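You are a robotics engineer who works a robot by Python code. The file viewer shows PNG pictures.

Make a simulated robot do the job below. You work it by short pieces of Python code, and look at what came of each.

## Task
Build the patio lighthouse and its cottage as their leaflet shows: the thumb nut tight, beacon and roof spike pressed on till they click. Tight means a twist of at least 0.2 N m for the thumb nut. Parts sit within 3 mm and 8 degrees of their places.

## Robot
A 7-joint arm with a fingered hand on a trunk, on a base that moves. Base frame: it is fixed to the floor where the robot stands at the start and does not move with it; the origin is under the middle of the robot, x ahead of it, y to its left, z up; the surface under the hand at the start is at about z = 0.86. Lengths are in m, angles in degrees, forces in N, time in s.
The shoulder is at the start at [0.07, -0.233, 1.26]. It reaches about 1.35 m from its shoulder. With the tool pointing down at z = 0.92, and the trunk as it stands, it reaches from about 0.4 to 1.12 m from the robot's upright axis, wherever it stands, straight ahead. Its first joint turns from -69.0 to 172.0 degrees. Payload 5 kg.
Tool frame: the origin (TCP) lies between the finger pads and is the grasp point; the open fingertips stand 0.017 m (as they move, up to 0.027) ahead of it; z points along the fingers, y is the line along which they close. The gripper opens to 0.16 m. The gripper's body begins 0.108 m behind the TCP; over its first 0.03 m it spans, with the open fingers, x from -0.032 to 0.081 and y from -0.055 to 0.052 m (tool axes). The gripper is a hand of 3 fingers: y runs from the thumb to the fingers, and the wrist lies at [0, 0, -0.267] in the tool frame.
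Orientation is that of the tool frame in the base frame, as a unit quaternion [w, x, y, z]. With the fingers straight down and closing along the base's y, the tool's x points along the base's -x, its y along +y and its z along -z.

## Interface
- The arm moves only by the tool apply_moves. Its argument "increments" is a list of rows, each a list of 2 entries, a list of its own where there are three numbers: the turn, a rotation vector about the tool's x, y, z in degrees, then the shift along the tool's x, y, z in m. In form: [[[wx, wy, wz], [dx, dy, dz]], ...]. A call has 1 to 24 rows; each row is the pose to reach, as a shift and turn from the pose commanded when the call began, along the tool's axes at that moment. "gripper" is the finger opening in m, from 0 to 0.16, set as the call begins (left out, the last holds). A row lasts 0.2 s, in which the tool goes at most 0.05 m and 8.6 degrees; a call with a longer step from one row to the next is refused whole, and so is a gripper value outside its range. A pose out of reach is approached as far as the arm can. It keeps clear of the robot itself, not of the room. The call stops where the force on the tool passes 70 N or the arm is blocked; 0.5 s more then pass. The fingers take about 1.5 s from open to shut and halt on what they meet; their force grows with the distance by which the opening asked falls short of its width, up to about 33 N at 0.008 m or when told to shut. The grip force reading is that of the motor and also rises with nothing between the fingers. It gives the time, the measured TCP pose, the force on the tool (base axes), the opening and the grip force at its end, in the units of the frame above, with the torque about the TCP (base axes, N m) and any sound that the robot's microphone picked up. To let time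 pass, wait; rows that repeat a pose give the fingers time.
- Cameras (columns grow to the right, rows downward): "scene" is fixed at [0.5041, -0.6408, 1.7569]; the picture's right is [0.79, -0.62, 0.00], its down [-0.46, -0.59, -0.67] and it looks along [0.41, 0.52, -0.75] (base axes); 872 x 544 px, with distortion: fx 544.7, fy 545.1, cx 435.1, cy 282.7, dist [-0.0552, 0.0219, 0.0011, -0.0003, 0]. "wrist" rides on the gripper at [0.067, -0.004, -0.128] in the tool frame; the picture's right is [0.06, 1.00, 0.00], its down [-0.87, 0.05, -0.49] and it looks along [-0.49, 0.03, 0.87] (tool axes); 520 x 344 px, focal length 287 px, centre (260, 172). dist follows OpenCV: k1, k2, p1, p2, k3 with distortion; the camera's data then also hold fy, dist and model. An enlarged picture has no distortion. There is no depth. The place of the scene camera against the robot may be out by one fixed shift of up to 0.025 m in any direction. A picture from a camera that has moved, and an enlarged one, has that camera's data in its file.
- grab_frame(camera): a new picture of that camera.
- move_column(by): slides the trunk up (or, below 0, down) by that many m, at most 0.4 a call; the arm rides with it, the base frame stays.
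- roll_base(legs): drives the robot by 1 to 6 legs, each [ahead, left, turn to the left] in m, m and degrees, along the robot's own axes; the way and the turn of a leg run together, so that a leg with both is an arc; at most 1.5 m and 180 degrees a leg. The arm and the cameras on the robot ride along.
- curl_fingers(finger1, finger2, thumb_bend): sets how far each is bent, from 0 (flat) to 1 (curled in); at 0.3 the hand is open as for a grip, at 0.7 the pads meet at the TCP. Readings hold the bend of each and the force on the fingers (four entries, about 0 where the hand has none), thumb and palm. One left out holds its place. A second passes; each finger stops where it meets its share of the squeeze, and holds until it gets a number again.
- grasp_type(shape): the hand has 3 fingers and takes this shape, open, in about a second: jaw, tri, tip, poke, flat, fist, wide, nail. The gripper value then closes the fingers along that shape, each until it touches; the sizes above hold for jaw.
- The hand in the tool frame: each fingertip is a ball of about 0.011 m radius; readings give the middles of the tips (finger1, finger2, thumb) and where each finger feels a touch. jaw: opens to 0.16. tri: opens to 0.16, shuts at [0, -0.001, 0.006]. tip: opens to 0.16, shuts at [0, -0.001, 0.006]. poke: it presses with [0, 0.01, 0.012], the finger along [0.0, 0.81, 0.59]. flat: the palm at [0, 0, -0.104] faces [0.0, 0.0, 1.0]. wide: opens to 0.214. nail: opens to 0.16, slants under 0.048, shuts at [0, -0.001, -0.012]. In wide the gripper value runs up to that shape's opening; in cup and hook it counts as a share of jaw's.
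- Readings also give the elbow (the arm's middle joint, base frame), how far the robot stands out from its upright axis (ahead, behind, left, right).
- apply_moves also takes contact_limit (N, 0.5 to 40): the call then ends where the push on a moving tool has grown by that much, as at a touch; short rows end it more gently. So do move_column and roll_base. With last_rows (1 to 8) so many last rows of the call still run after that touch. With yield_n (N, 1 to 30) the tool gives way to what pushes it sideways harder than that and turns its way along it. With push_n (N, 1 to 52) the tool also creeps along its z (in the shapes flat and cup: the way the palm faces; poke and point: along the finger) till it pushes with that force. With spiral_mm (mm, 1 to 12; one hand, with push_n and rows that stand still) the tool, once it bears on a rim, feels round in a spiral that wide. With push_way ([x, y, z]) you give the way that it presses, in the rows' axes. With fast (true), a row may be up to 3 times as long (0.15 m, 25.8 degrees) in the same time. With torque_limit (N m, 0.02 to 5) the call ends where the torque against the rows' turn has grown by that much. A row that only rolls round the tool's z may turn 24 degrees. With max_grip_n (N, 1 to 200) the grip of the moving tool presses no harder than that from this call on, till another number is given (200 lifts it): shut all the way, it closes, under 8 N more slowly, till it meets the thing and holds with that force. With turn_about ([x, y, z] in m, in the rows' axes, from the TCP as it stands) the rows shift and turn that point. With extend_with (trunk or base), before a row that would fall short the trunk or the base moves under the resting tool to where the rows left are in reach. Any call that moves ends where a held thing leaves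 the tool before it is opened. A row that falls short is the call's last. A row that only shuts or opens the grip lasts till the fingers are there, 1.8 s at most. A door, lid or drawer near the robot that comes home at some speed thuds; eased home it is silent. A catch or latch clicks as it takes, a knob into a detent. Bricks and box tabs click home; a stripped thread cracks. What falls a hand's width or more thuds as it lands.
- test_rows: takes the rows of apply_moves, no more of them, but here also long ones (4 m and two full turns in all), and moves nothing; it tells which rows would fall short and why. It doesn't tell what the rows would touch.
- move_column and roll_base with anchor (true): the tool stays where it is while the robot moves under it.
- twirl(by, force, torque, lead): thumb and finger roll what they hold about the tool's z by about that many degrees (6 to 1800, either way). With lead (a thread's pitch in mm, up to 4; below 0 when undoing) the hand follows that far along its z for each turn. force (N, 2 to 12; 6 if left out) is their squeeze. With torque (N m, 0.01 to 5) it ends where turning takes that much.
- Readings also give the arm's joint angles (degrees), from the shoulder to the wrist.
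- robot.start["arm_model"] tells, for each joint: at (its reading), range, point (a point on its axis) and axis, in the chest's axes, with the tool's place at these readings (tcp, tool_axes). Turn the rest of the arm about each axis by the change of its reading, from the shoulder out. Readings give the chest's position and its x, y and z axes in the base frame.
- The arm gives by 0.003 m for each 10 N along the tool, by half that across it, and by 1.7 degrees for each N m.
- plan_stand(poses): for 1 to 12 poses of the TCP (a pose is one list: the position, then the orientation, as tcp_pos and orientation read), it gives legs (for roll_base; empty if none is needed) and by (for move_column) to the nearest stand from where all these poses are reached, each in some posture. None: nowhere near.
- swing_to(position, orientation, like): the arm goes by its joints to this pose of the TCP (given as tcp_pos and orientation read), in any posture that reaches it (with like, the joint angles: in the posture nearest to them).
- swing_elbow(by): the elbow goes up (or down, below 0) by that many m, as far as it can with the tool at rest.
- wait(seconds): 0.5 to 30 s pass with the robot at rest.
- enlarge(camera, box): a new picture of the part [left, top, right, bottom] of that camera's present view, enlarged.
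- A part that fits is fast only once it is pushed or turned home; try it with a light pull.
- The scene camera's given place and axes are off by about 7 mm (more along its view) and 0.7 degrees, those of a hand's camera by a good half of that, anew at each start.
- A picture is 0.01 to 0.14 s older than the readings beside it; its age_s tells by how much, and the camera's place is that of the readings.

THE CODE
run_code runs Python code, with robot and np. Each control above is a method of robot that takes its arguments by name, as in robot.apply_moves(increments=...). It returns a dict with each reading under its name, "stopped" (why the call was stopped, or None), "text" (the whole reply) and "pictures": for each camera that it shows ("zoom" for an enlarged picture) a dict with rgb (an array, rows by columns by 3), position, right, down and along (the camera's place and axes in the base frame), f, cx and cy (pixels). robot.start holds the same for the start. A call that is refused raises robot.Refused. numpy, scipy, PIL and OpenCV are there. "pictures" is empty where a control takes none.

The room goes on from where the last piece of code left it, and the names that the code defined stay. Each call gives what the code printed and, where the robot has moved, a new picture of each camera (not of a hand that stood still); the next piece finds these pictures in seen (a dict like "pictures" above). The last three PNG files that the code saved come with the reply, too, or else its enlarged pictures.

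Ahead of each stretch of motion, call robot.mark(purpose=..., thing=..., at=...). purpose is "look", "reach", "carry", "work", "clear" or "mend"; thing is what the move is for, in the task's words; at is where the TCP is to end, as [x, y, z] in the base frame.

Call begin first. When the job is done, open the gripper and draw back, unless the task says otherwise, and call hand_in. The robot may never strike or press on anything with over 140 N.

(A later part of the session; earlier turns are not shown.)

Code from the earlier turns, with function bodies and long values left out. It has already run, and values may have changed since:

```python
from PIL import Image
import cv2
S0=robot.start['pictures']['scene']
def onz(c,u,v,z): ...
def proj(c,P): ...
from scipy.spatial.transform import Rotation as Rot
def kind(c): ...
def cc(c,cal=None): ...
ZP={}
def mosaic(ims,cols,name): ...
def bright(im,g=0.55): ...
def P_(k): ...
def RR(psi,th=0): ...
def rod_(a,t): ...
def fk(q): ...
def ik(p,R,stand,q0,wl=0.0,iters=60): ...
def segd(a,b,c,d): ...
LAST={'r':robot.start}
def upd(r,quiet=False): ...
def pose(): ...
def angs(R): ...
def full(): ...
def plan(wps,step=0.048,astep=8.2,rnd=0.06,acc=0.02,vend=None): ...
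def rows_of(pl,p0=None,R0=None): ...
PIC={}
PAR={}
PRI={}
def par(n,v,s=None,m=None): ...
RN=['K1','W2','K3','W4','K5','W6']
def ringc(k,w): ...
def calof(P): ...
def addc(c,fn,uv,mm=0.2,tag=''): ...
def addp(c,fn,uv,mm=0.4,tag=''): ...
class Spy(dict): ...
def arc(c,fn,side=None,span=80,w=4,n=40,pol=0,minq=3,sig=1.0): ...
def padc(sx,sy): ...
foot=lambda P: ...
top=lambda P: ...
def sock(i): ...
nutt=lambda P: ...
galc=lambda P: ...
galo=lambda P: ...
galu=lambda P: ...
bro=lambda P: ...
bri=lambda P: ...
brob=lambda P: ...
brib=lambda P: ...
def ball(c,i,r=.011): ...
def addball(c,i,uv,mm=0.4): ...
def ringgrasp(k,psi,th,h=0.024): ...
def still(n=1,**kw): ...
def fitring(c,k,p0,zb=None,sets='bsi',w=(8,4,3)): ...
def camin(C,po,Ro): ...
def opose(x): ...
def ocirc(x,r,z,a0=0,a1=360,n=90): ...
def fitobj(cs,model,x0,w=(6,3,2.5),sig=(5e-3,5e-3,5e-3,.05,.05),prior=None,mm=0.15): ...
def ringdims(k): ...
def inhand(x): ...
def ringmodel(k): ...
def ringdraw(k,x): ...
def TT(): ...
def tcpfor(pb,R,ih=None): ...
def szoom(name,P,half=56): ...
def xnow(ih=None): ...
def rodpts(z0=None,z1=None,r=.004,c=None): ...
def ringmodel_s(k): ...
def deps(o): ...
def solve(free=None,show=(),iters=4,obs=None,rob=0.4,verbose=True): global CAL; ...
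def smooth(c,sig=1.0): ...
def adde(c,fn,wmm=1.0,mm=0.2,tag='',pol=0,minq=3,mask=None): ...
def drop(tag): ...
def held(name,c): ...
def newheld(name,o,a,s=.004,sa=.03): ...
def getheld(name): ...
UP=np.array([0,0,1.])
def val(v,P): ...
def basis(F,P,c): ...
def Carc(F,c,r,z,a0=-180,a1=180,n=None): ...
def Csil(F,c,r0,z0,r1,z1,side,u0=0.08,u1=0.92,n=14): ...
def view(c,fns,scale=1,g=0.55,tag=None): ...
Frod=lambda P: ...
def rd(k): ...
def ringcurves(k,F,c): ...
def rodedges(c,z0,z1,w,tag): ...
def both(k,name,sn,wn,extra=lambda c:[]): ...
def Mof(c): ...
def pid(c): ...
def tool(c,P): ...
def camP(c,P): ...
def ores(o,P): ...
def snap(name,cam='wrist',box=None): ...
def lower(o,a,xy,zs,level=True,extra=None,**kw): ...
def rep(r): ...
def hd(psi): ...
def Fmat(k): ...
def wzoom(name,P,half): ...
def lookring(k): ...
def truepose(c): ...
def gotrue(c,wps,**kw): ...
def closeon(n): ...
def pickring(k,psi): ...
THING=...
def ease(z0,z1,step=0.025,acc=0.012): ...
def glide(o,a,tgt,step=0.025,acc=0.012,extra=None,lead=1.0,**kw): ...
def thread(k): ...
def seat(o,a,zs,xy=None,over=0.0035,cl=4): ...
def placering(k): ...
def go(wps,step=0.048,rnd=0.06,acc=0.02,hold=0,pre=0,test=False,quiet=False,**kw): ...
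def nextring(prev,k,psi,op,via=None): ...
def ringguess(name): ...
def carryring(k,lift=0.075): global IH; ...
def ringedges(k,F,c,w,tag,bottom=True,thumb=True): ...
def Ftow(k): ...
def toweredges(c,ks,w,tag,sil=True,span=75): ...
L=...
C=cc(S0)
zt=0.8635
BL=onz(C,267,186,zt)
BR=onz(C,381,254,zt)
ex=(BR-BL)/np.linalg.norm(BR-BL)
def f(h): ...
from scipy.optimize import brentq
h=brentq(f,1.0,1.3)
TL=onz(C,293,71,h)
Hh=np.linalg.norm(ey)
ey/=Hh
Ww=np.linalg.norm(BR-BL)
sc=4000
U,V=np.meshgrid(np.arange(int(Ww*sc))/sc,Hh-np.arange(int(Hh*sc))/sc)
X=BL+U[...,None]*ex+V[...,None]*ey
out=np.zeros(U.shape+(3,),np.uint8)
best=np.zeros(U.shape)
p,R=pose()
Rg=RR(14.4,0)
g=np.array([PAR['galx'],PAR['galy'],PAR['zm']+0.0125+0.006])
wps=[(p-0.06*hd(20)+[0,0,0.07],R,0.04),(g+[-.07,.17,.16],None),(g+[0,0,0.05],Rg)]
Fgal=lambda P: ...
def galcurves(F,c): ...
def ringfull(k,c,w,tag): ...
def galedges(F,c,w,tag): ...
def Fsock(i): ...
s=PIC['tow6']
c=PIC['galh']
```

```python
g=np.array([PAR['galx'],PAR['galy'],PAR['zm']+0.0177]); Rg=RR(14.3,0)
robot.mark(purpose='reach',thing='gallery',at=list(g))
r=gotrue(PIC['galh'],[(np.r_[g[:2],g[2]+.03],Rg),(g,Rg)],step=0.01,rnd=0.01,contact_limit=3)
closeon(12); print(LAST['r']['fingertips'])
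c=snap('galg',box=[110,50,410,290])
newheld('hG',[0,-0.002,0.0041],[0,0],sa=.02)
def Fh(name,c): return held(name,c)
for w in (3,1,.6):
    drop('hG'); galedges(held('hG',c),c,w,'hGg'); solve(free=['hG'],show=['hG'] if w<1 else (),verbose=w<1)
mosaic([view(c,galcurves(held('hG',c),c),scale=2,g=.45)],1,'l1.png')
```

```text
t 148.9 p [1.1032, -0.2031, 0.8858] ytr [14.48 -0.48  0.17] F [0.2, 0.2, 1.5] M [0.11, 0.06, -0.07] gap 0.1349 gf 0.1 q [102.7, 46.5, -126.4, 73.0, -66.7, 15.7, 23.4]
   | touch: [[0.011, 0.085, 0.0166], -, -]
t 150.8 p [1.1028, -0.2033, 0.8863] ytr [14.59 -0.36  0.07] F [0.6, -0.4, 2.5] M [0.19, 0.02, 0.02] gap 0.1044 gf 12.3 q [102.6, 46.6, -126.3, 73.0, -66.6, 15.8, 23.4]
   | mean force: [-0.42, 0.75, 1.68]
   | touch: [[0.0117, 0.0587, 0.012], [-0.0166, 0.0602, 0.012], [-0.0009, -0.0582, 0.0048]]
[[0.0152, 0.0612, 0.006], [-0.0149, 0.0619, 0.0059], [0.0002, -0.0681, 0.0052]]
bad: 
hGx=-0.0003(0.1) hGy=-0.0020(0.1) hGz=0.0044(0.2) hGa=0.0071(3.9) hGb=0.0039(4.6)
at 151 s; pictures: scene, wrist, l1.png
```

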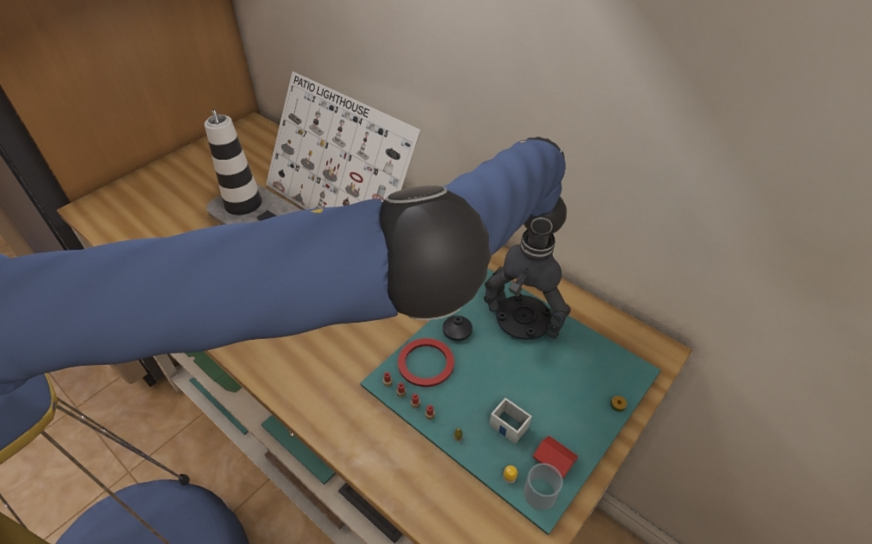

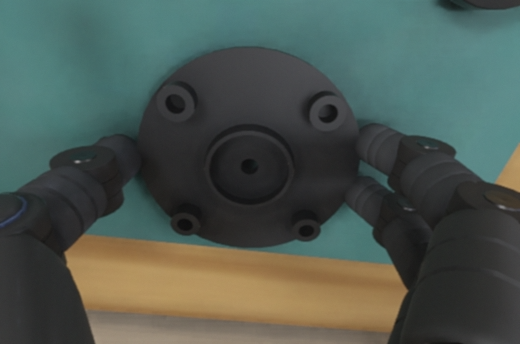

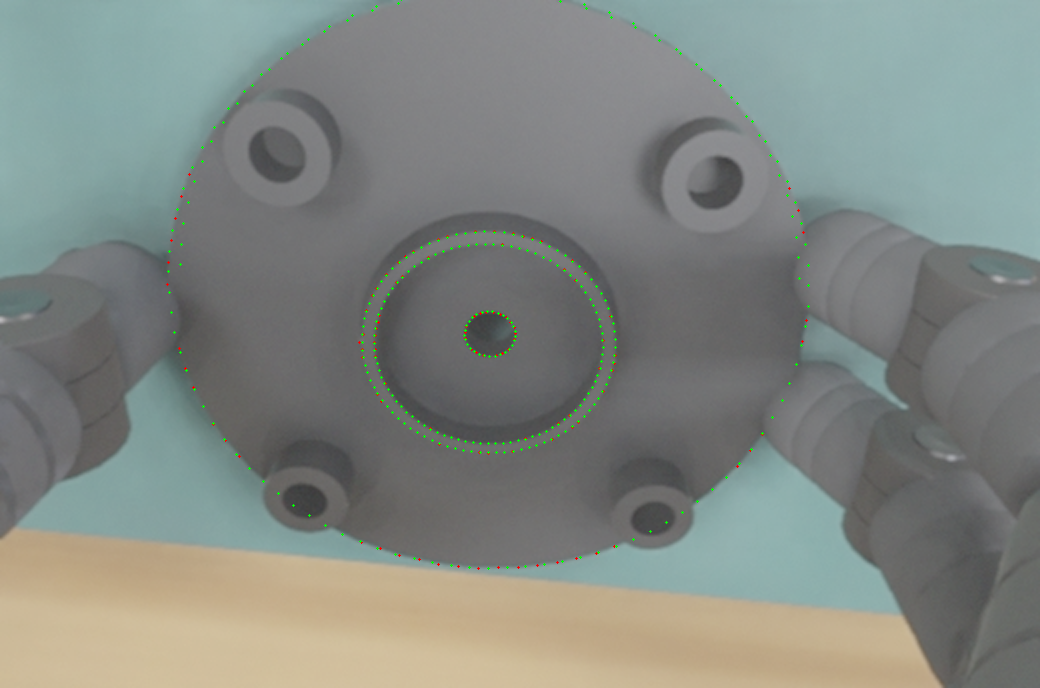

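```python
IH=getheld('hG'); p,R=pose(); RG_=RR(13.2,0); top_=tcpfor([*TT(),PAR['rodz']+0.0136+0.022],RG_)
robot.mark(purpose='carry',thing='gallery',at=list(tcpfor([*TT(),1.125],RG_)))
go([(p+[0,0,0.07],R,0.03),(top_+[0.06,-0.25,0.005],None),(top_,RG_)],step=0.048,acc=0.02,rnd=0.1)
c=snap('galt',box=[110,0,410,260]); s=szoom('galts',xnow()[:3]+[0,0,-.015])
def galedges_s(F,c,w,tag):
    L=[Carc(F,c,'galr',0,-130,-30),Carc(F,c,'galr',0,70,130),Carc(F,c,'galr',lambda P:-P['galt'],-80,5),Carc(F,c,'gir','gih',-180,-30)]
    for i,f in enumerate(L): adde(c,f,w,tag=tag+str(i),minq=2)
drop('hGg')
for w in (2,1,.6):
    drop('hGt'); galedges(held('hG',c),c,w,'hGtw'); galedges_s(held('hG',s),s,w,'hGts'); toweredges(c,['K3','W4'],w,'hGtt',sil=False)
    solve(free=['hG',pid(c)],show=['hG',pid(c)] if w<1 else (),verbose=w<1)
print(held('hG',c)(PAR),TT())
mosaic([view(s,galcurves(held('hG',s),s)+[top]),view(c,galcurves(held('hG',c),c)+[top],scale=1.58,g=.45)],2,'l1.png')
```

```text
t 155.6 p [0.8123, 0.4986, 1.1819] ytr [12.86 -0.    0.  ] F [-0.2, 0.0, -0.8] M [-0.03, 0.01, -0.03] gap 0.1016 gf 11.7 q [124.3, -0.2, -111.9, 89.9, -68.1, 34.0, 88.2]
   | touch: [[0.0131, 0.0532, 0.0061], [-0.0132, 0.0523, 0.0061], [-0.0019, -0.0568, 0.0039]]
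bad: 
hGx=-0.0014(0.1) hGy=-0.0015(0.1) hGz=0.0052(0.2) hGa=0.0040(2.4) hGb=0.0033(3.0) q30_0=0.0015(0.2) q30_1=0.0001(0.3) q30_2=0.0002(0.2) q30_3=0.0003(1.1) q30_4=0.0007(0.9) q30_5=-0.0000(1.2)
(array([0.816 , 0.4979, 1.1768]), array([-0.0044,  0.0023,  1.    ])) [0.8112 0.4928]
at 156 s; pictures: scene, wrist, l1.png
```

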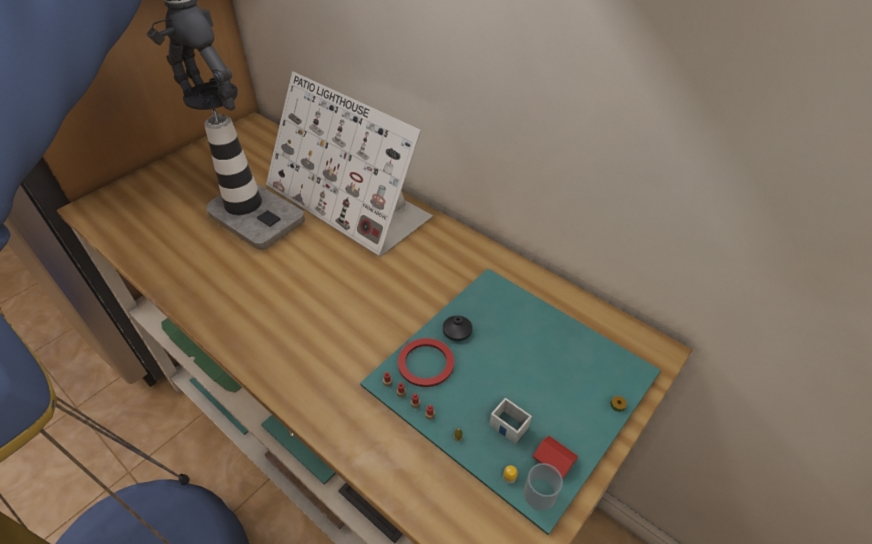

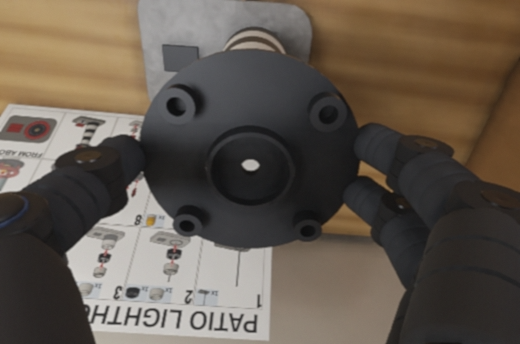

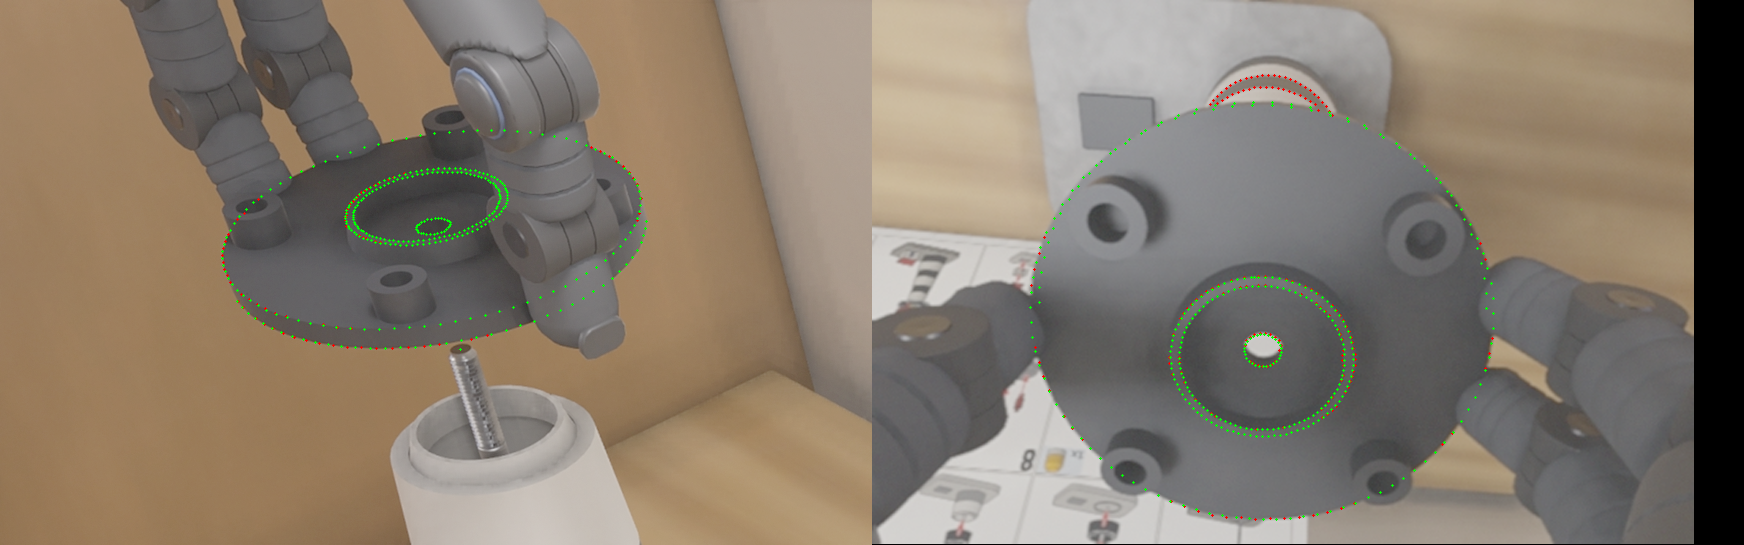

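```python
par('hGs',45.,5.)
def Fhs(c,i):
    def F(P):
        o,a=held('hG',c)(P); p,R=tool(c,P); e1=-R[:,0]; e1=e1-a*(e1@a); e1/=np.linalg.norm(e1); e2=np.cross(a,e1); t=np.radians(P['hGs']+90*i)
        return o+P['sockR']*(np.cos(t)*e1+np.sin(t)*e2)+a*P['sockh'],a
    return F
def galfit(c,s,tag,ws=(1.5,.8,.6),free=()):
    for w in ws:
        drop(tag); galedges(held('hG',c),c,min(w,.8),tag+'w'); galedges_s(held('hG',s),s,w,tag+'s'); toweredges(c,['K1','W2','K3'],w,tag+'t',sil=False,span=45)
        for i in range(4): adde(c,Carc(Fhs(c,i),c,'sockr',0,n=24),min(w,1),tag=tag+'so',minq=2)
        for i in (1,2): adde(s,Carc(Fhs(s,i),s,'sockr',0,n=24),min(w,1),tag=tag+'sos',minq=2)
        solve(free=['hG',pid(c)]+list(free),show=['hG',pid(c)] if w==ws[-1] else (),verbose=w==ws[-1])
    o,a=held('hG',c)(PAR); print(o,a,TT(),'socket angle',angs(tool(c,PAR)[1])[0]+PAR['hGs']); return o,a
o,a=galfit(c,s,'hGt')
GT=TT()+0.25*np.array([PAR['tW6x'],PAR['tW6y']])
dyaw=58-(angs(tool(c,PAR)[1])[0]+PAR['hGs'])
glide(o,a,[*GT,PAR['rodz']+0.0058+0.004],step=0.01,acc=0.005,lead=0.5,extra=Rot.from_rotvec([0,0,np.radians(dyaw)]).as_matrix())
c=snap('gall',box=[110,0,410,260]); s=szoom('galls',xnow()[:3]+[0,0,-.015]); z=snap('gallz',box=[205,135,295,195])
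o,a=galfit(c,s,'hGl',free=[pid(PIC['galt'])])
rt=lambda c:Carc(Frod,c,.0032,lambda P:P['rodz']-P['zb'],n=30)
mosaic([view(s,galcurves(held('hG',s),s)+[top]),view(c,galcurves(held('hG',c),c)+[top],scale=1.58,g=.45),view(z,galcurves(held('hG',z),z)+[rt(z)],scale=1.58,g=.45)],2,'l1.png')
```

```text
bad: hGttK1b:0.59
hGx=-0.0013(0.1) hGy=-0.0015(0.1) hGz=0.0050(0.2) hGa=0.0041(2.0) hGb=0.0037(2.1) q30_0=0.0016(0.1) q30_1=0.0001(0.3) q30_2=0.0001(0.2) q30_3=0.0003(1.0) q30_4=0.0014(0.6) q30_5=-0.0000(1.2) hGs=45.4680(104.2)
[0.816  0.4978 1.1768] [-0.004   0.0027  1.    ] [0.8112 0.4928] socket angle 58.29795525773163
t 157.1 p [0.8083, 0.4926, 1.1565] ytr [12.52 -0.11 -0.01] F [-0.1, 0.6, -1.2] M [-0.01, -0.02, -0.02] gap 0.1016 gf 12.2 q [122.5, 0.6, -111.8, 92.0, -67.4, 31.6, 90.0]
   | touch: [[0.0128, 0.053, 0.0058], [-0.0126, 0.053, 0.0061], [-0.002, -0.0581, 0.0051]]
bad: hGttK1b:0.60 hGltK1b:0.38 hGltW2b:0.54
hGx=-0.0013(0.1) hGy=-0.0015(0.0) hGz=0.0049(0.1) hGa=0.0042(1.4) hGb=0.0035(1.5) hGs=45.4790(73.6) q31_0=0.0007(0.1) q31_1=0.0002(0.3) q31_2=0.0002(0.2) q31_3=-0.0000(1.0) q31_4=-0.0006(0.7) q31_5=0.0000(1.2)
[0.8109 0.4921 1.152 ] [-0.0014  0.0008  1.    ] [0.8112 0.4928] socket angle 57.848990016529775
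at 157 s; pictures: scene, wrist, l1.png
```

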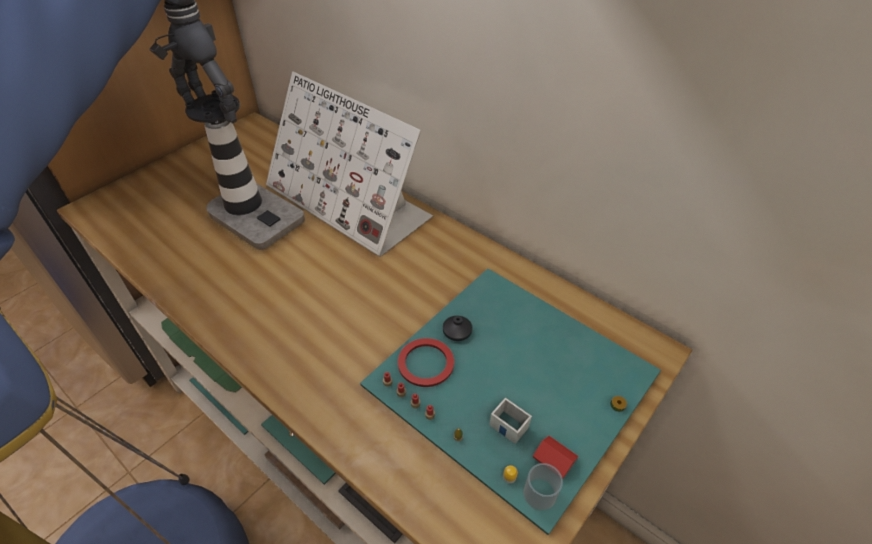

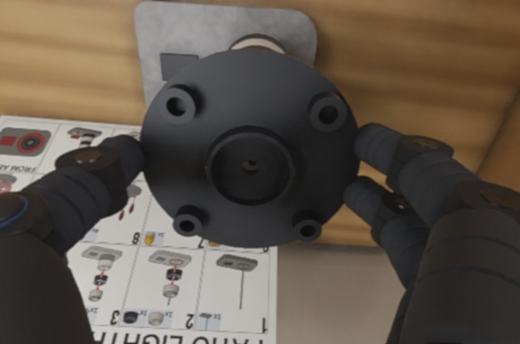

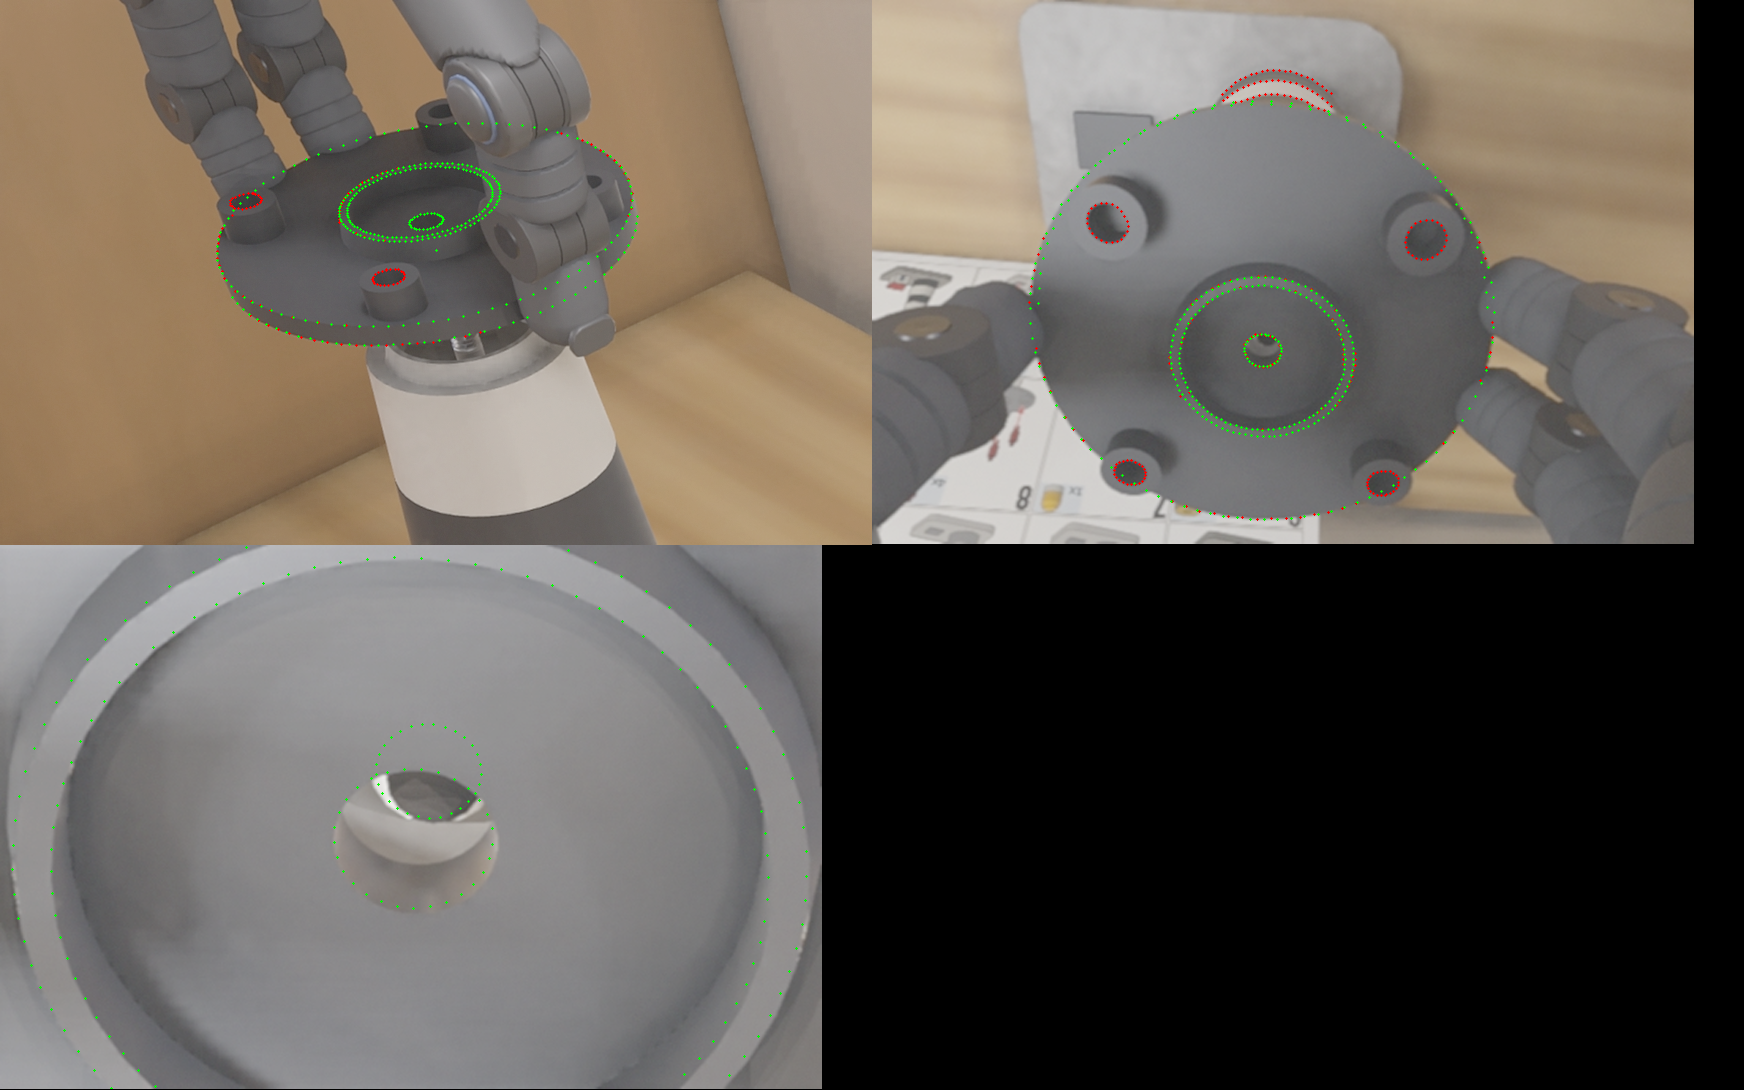

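```python
z0=pose()[0][2]
lower(o,a,GT+[0,.0001],[1.151,1.150]+list(np.arange(1.148,1.1205,-.002)),level=False,contact_limit=3.5)
print('plate top',o[2]+pose()[0][2]-z0)
c=snap('gald',box=[110,0,410,260]); s=szoom('galds',[*TT(),1.115])
o,a=galfit(c,s,'hGd')
mosaic([view(s,galcurves(held('hG',s),s)+[top]),view(c,galcurves(held('hG',c),c)+[top],scale=1.58,g=.45)],2,'l1.png')
```

```text
t 160.9 p [0.8099, 0.494, 1.1308] ytr [12.52 -0.11 -0.01] F [-0.1, 0.2, -1.2] M [-0.04, 0.0, -0.02] gap 0.1012 gf 12.1 q [120.9, 0.3, -112.5, 92.3, -66.4, 29.8, 90.6]
   | touch: [[0.0133, 0.0523, 0.0061], [-0.0126, 0.053, 0.0064], [-0.0025, -0.0589, 0.0045]]
   | stopped in row 16: the force on the tool changed by as much as was asked; the commanded pose now lies on the row's line, as far along as the tool got
plate top 1.1263074544398457
bad: hGdw3:0.35 hGdtK1b:0.52 hGdtW2b:0.36
hGx=-0.0013(0.0) hGy=-0.0015(0.0) hGz=0.0049(0.0) hGa=0.0040(0.9) hGb=0.0033(1.2) hGs=45.5141(60.3) q32_0=0.0003(0.1) q32_1=0.0000(0.3) q32_2=-0.0000(0.2) q32_3=-0.0001(1.0) q32_4=0.0008(0.7) q32_5=0.0001(1.1)
[0.8117 0.493  1.1261] [-0.0021 -0.      1.    ] [0.8112 0.4928] socket angle 57.884089518236706
at 161 s; pictures: scene, wrist, l1.png
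```

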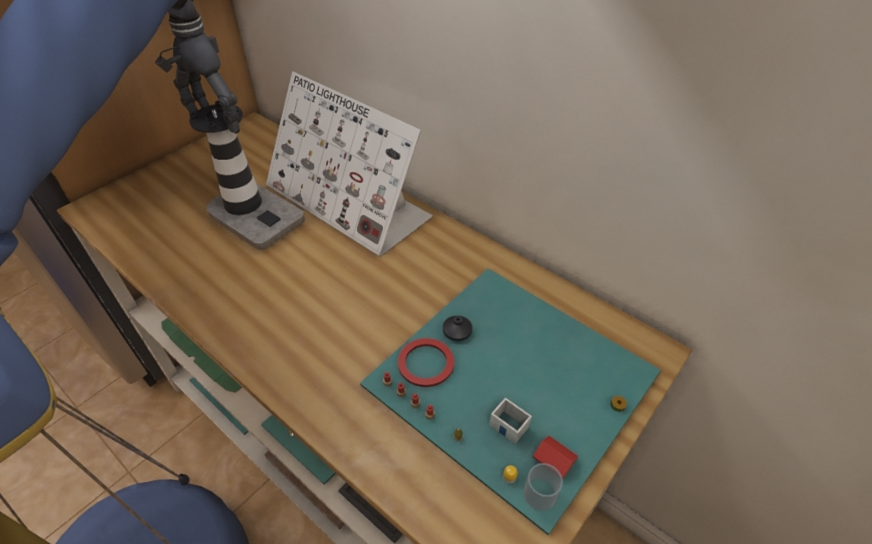

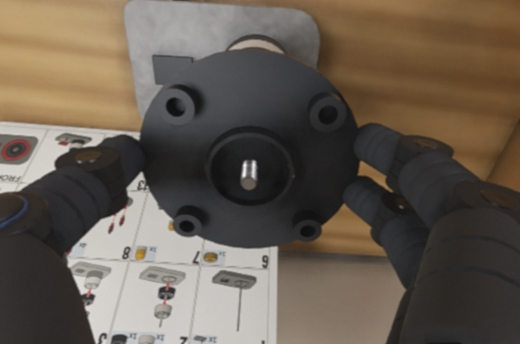

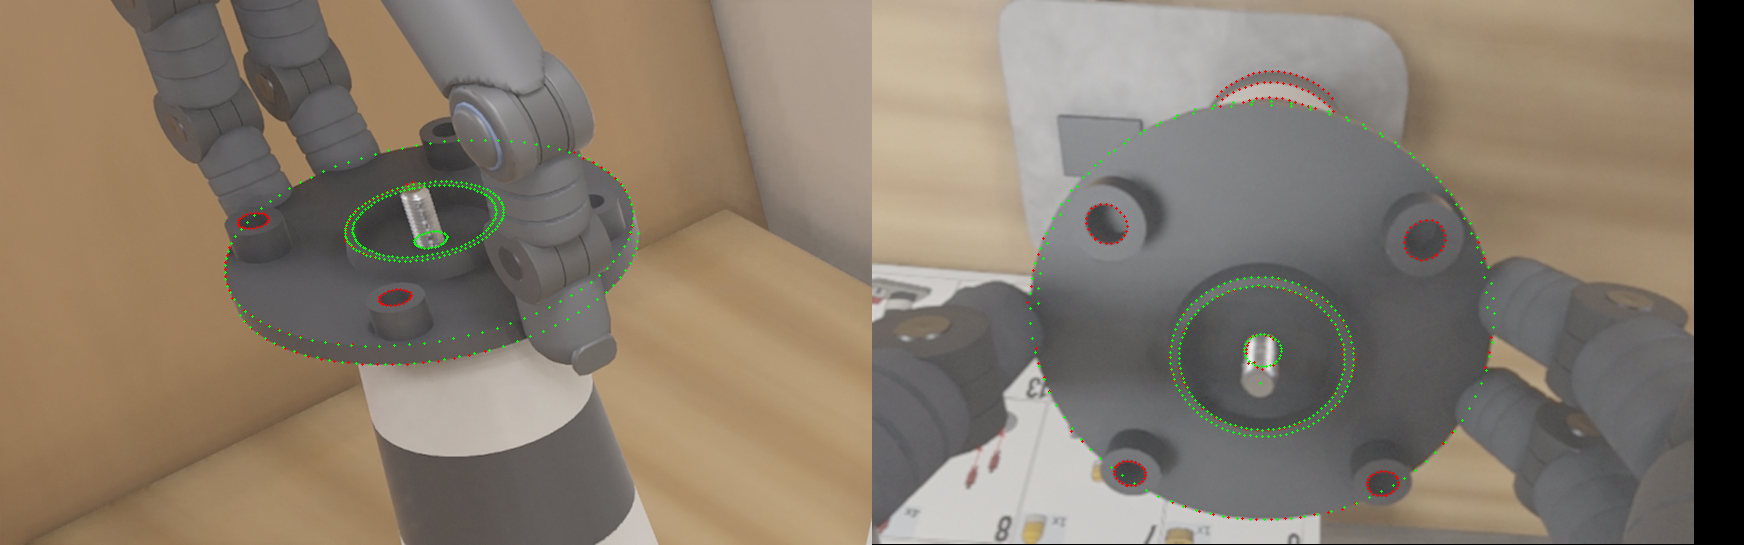

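```python
p,R=pose()
robot.mark(purpose='clear',thing='gallery',at=list(p+[0,-0.02,0.07]))
go([(p+[0,0,0.045],R),(p+[0.005,-0.03,0.07],R)],pre=1,step=0.03,gripper=0.135)
robot.mark(purpose='reach',thing='thumb nut',at=[PAR['nutx'],PAR['nuty'],PAR['zm']+0.0175])
upd(robot.grasp_type(shape='tip')); full()
c=snap('galf',box=[150,20,410,192]); s=szoom('galfs',[*TT(),1.125]); s2=szoom('tipshape',pose()[0]+[0,0,.04],90)
par('Gx',.8117,.002);par('Gy',.493,.002);par('Gz',1.1258,.001);par('Ga',58,3)
FG=lambda P:(np.array([P['Gx'],P['Gy'],P['Gz']]),UP)
def FS(i): return lambda P:(np.array([P['Gx']+P['sockR']*np.cos(np.radians(P['Ga']+90*i)),P['Gy']+P['sockR']*np.sin(np.radians(P['Ga']+90*i)),P['Gz']+P['sockh']]),UP)
def Gedges(c,w,tag,socks=range(4),inner=True):
    L=[Carc(FG,c,'galr',0,-130,-30),Carc(FG,c,'galr',0,30,130)]+([Carc(FG,c,'gir','gih'),Carc(FG,c,'gii','gih')] if inner else [])+[Carc(FS(i),c,'sockr',0,n=24) for i in socks]
    if kind(c)=='scene': L+=[Carc(FG,c,'galr',lambda P:-P['galt'],-80,80)]
    for i,f in enumerate(L): adde(c,f,w,tag=tag+str(i),minq=2)
def Gcurves(c): return galcurves(FG,c)+[Carc(FS(i),c,'sockr',0,n=24) for i in range(4)]
for w in (1.5,.8,.6):
    drop('Gf'); Gedges(c,w,'Gfw'); Gedges(s,w,'Gfs'); solve(free=['G',pid(c)],show=['G',pid(c)] if w<.7 else (),verbose=w<.7)
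mosaic([view(s,Gcurves(s)+[top]),view(c,Gcurves(c)+[top],scale=1.58,g=.45),bright(s2['rgb'])],2,'l1.png')
```

```text
t 163.7 p [0.8156, 0.464, 1.2002] ytr [12.52  0.01 -0.11] F [-0.9, 0.3, -0.1] M [0.01, 0.0, 0.0] gap 0.1326 gf 0.1 q [125.5, 3.5, -111.2, 93.1, -69.0, 34.2, 87.9]
t 164.6 p [0.8155, 0.4639, 1.2001] ytr [12.52 -0.11 -0.01] F [1.1, -0.8, -0.2] M [0.0, -0.04, 0.03] gap 0.1584 gf 0.0 q [125.6, 3.4, -111.3, 93.1, -69.1, 34.2, 87.9]
clock: 164.6
tcp_pos: [0.8155, 0.4639, 1.2001]
orientation: [-0.001, -0.109, 0.994, 0.0]
wrist_force: [1.1, -0.8, -0.2]
wrist_torque: [0.0, -0.04, 0.03]
finger_gap: 0.1584
grasp_force: 0.0
shape: tip
bend: [0.3, 0.3, 0.31]
finger forces: [0.0, 0.0, 0.0, 0.1, 0.1, 0.1]
fingertips: [[0.0153, 0.0913, 0.0066], [-0.0145, 0.0902, 0.0059], [-0.0005, -0.0925, 0.005]]
joint angles: [125.6, 3.4, -111.3, 93.1, -69.1, 34.2, 87.9]
elbow: [0.7131, 0.0423, 1.6513]
trunk travel left (down, up): [-0.726, 0.214]
robot x, y, heading: [0.143, 0.1704, 10.9]
stands out: [0.77, 0.28, 0.28, 0.32]
chest position: [0.1497, 0.1697, 1.3344]
chest axes: [[0.9817, 0.1901, -0.0047], [-0.1901, 0.9818, 0.0013], [0.0049, -0.0003, 1.0]]
bad: 
q33_0=0.0002(0.2) q33_1=-0.0001(0.4) q33_2=-0.0002(0.3) q33_3=-0.0000(1.2) q33_4=0.0001(1.2) q33_5=-0.0002(1.1) Gx=0.8123(0.1) Gy=0.4925(0.4) Gz=1.1261(0.2) Ga=58.0930(94.2)
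at 165 s; pictures: scene, wrist, l1.png
```

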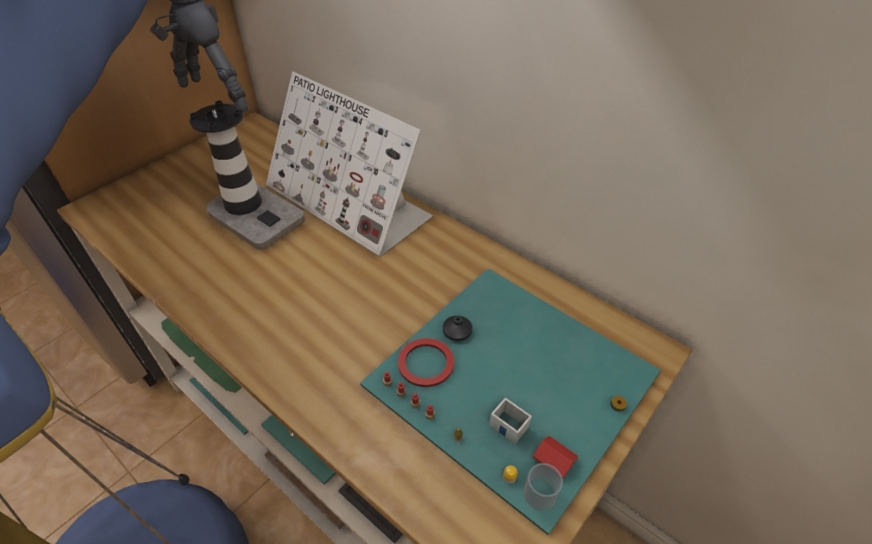

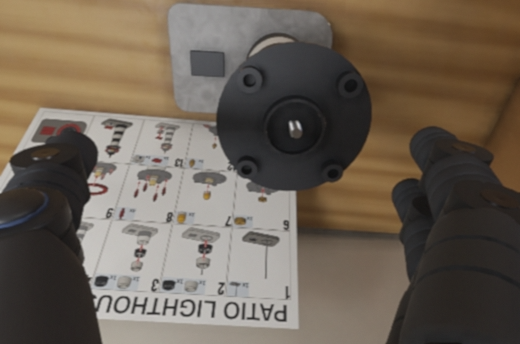

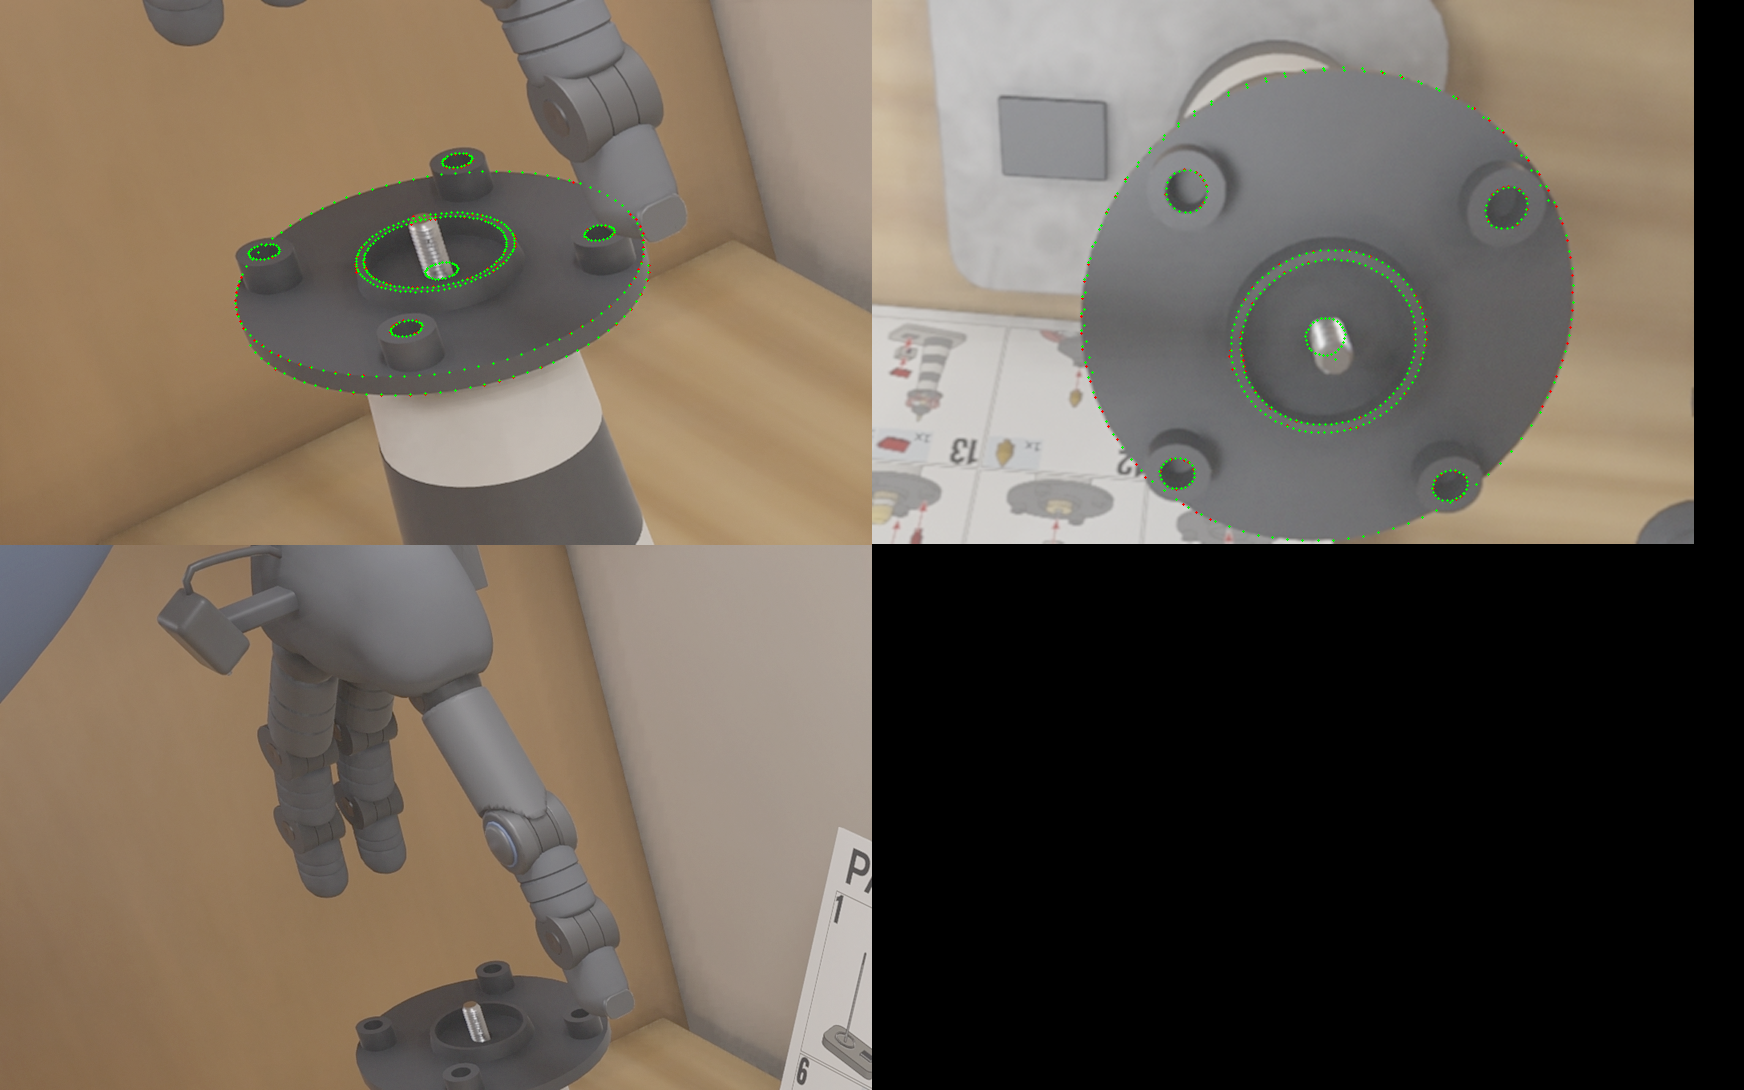

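```python
g=np.array([PAR['nutx'],PAR['nuty'],PAR['zm']+0.0175]); Rg=RR(13,0); p,R=pose()
go([(p+[0.04,-0.2,0.0],None),(g+[-.02,.08,.11],None),(g+[0,0,0.04],Rg)],rnd=.12,acc=.024,gripper=0.044); full()
c=wzoom('nuth',nutt(PAR),70); s=szoom('nuths',g+[0,0,.02])
Fnut=Fmat('nut'); par('nuthr',.0042)
def nutcurves(F,c): return [Carc(F,c,'nutr','nuth'),Carc(F,c,'nutr',0,-80,80),Carc(F,c,'nuthr','nuth',n=24)]
mosaic([view(s,nutcurves(Fnut,s)),view(c,nutcurves(Fnut,c),scale=1.58)],2,'l1.png')
```

```text
t 170.0 p [1.0956, -0.4557, 0.9246] ytr [12.97  0.03 -0.23] F [-0.2, -0.2, 0.4] M [0.03, 0.01, 0.03] gap 0.0425 gf 0.1 q [105.1, 55.4, -130.5, 56.7, -70.4, 22.1, 0.1]
clock: 170.0
tcp_pos: [1.0956, -0.4557, 0.9246]
orientation: [0.0, -0.113, 0.994, 0.002]
wrist_force: [-0.2, -0.2, 0.4]
wrist_torque: [0.03, 0.01, 0.03]
finger_gap: 0.0425
grasp_force: 0.1
shape: tip
bend: [0.59, 0.59, 0.59]
finger forces: [0.0, 0.0, 0.1, 0.0, 0.0, 0.0]
fingertips: [[0.015, 0.0321, 0.0057], [-0.0143, 0.0329, 0.0072], [0.0006, -0.0337, 0.0049]]
joint angles: [105.1, 55.4, -130.5, 56.7, -70.4, 22.1, 0.1]
elbow: [0.668, -0.4199, 1.4037]
joints allow a turn about the tool's z of: [180.0, -170.0]
trunk travel left (down, up): [-0.726, 0.214]
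robot x, y, heading: [0.143, 0.1704, 10.9]
stands out: [0.863, 0.28, 0.28, 0.879]
chest position: [0.1492, 0.1619, 1.3382]
chest axes: [[0.9818, 0.19, -0.0043], [-0.19, 0.9818, 0.0062], [0.0054, -0.0052, 1.0]]
at 170 s; pictures: scene, wrist, l1.png
```

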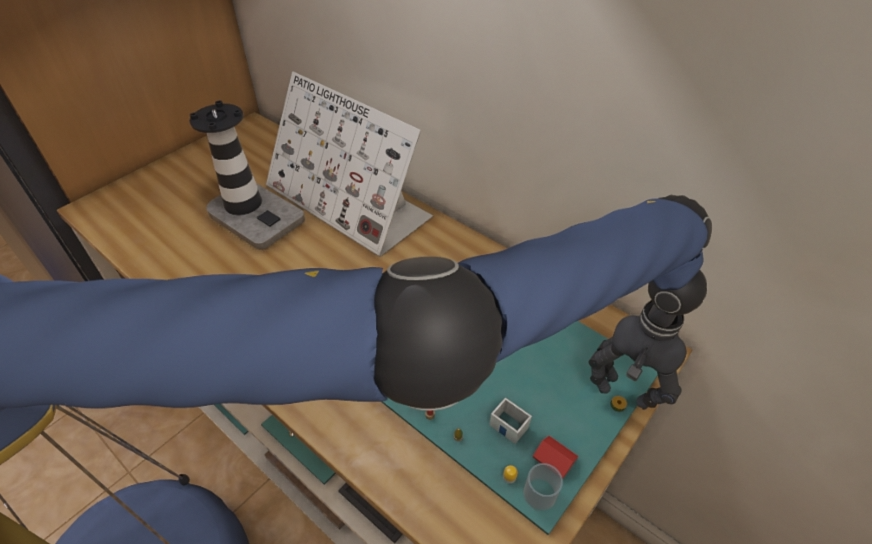

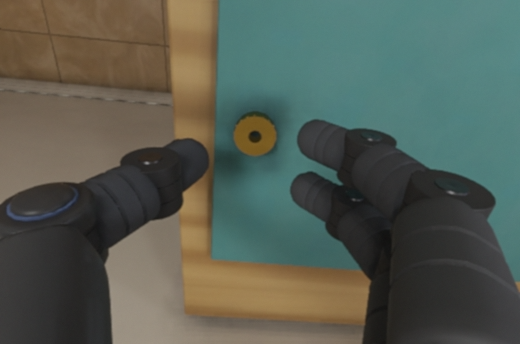

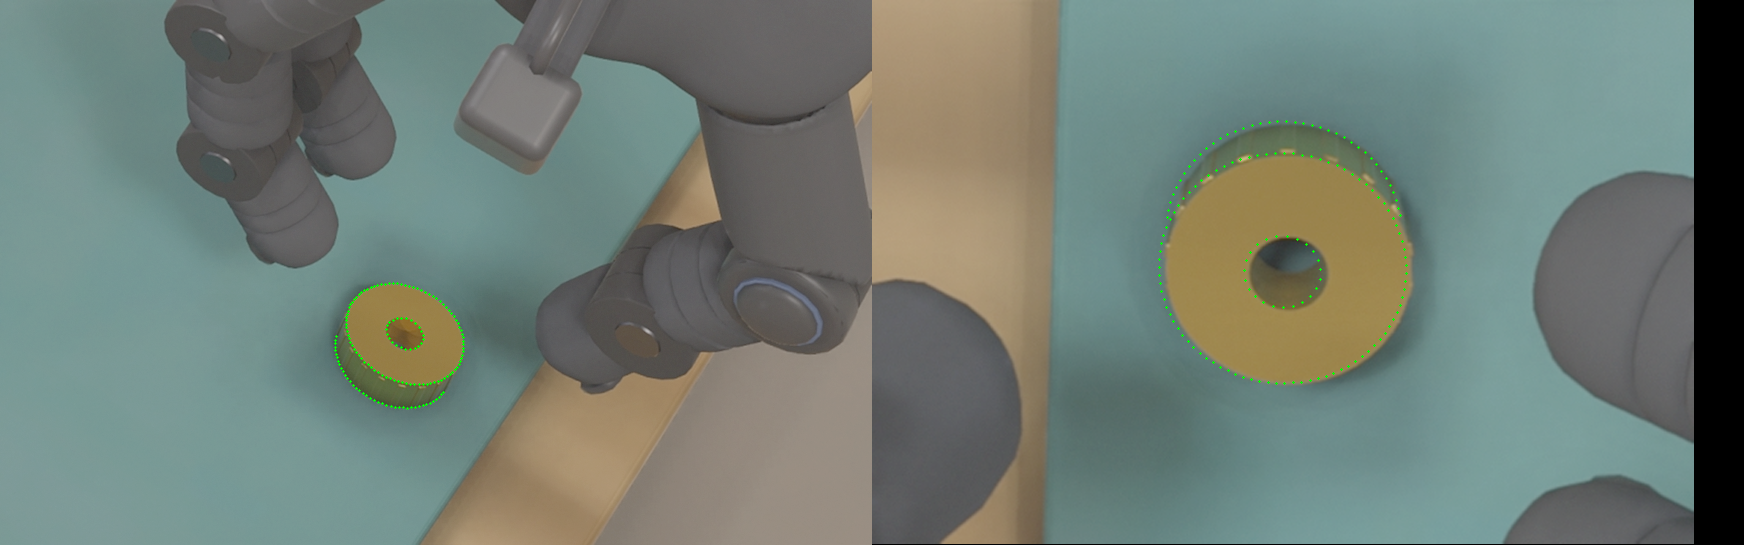

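```python
def nutedges(F,c,w,tag,bottom=True):
    L=[Carc(F,c,'nutr','nuth',60,300),Carc(F,c,'nuthr','nuth',n=30)]+([Carc(F,c,'nutr',0,-60,60)] if bottom else [])
    for i,f in enumerate(L): adde(c,f,w,tag=tag+str(i))
for w in (1.2,.6):
    drop('mnut'); nutedges(Fnut,c,w,'mnutw'); nutedges(Fnut,s,w,'mnuts'); solve(free=['nut',pid(c)],show=['nut',pid(c)] if w<1 else (),verbose=w<1)
g=np.array([PAR['nutx'],PAR['nuty'],PAR['zm']+0.0168])-0.001*Rg[:,1]
r=gotrue(c,[(np.r_[g[:2],g[2]+.022],Rg),(g,Rg)],step=0.006,rnd=0.01,acc=0.004,contact_limit=3)
closeon(8); print(LAST['r']['fingertips'],LAST['r']['finger forces'])
c=wzoom('nutg',nutt(PAR),70); s=szoom('nutgs',g)
newheld('hN',[0,0.001,0.0168],[0,0],sa=.03)
for w in (2.5,1,.5):
    drop('hN'); nutedges(held('hN',c),c,w,'hNg'); nutedges(held('hN',s),s,w,'hNgs'); solve(free=['hN',pid(c)],show=['hN'] if w<1 else (),verbose=w<1)
mosaic([view(s,nutcurves(held('hN',s),s)),view(c,nutcurves(held('hN',c),c),scale=1.58)],2,'l1.png')
```

```text
bad: 
nutx=1.0962(0.2) nuty=-0.4557(0.1) nuth=0.0108(0.3) nutr=0.0136(0.1) q34_0=-0.0001(0.2) q34_1=-0.0006(0.1) q34_2=-0.0000(0.4) q34_3=-0.0002(1.2) q34_4=0.0000(1.2) q34_5=-0.0000(1.2) nuthr=0.0043(0.1)
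t 172.6 p [1.0977, -0.4548, 0.8865] ytr [12.97  0.14 -0.21] F [1.1, 0.6, 0.4] M [0.03, -0.03, -0.04] gap 0.0429 gf 0.0 q [101.1, 55.3, -127.5, 55.1, -69.4, 21.0, -0.4]
   | touch: [-, [-0.0135, 0.0326, 0.0186], -]
   | stopped in row 9: the force on the tool changed by as much as was asked; the commanded pose now lies on the row's line, as far along as the tool got
t 174.0 p [1.0975, -0.4546, 0.8868] ytr [12.97  0.03 -0.23] F [0.1, 0.4, 0.4] M [0.02, 0.05, -0.02] gap 0.0157 gf 0.2 q [101.1, 55.3, -127.5, 55.1, -69.4, 20.9, -0.4]
   | mean force: [0.2, -0.28, 0.59]
   | touch: [[0.013, 0.0117, 0.0152], [-0.0079, 0.0085, 0.0082], [-0.0017, -0.017, 0.0105]]
[[0.0155, 0.0163, 0.0065], [-0.0155, 0.0152, 0.0064], [0.0001, -0.0243, 0.005]] [2.1, 0.3, 0.1, 0.0, 1.3, 0.0]
bad: 
hNx=-0.0033(0.8) hNy=-0.0004(0.3) hNz=0.0234(1.5) hNa=-0.0030(23.4) hNb=-0.0059(25.7)
at 174 s; pictures: scene, wrist, l1.png
```

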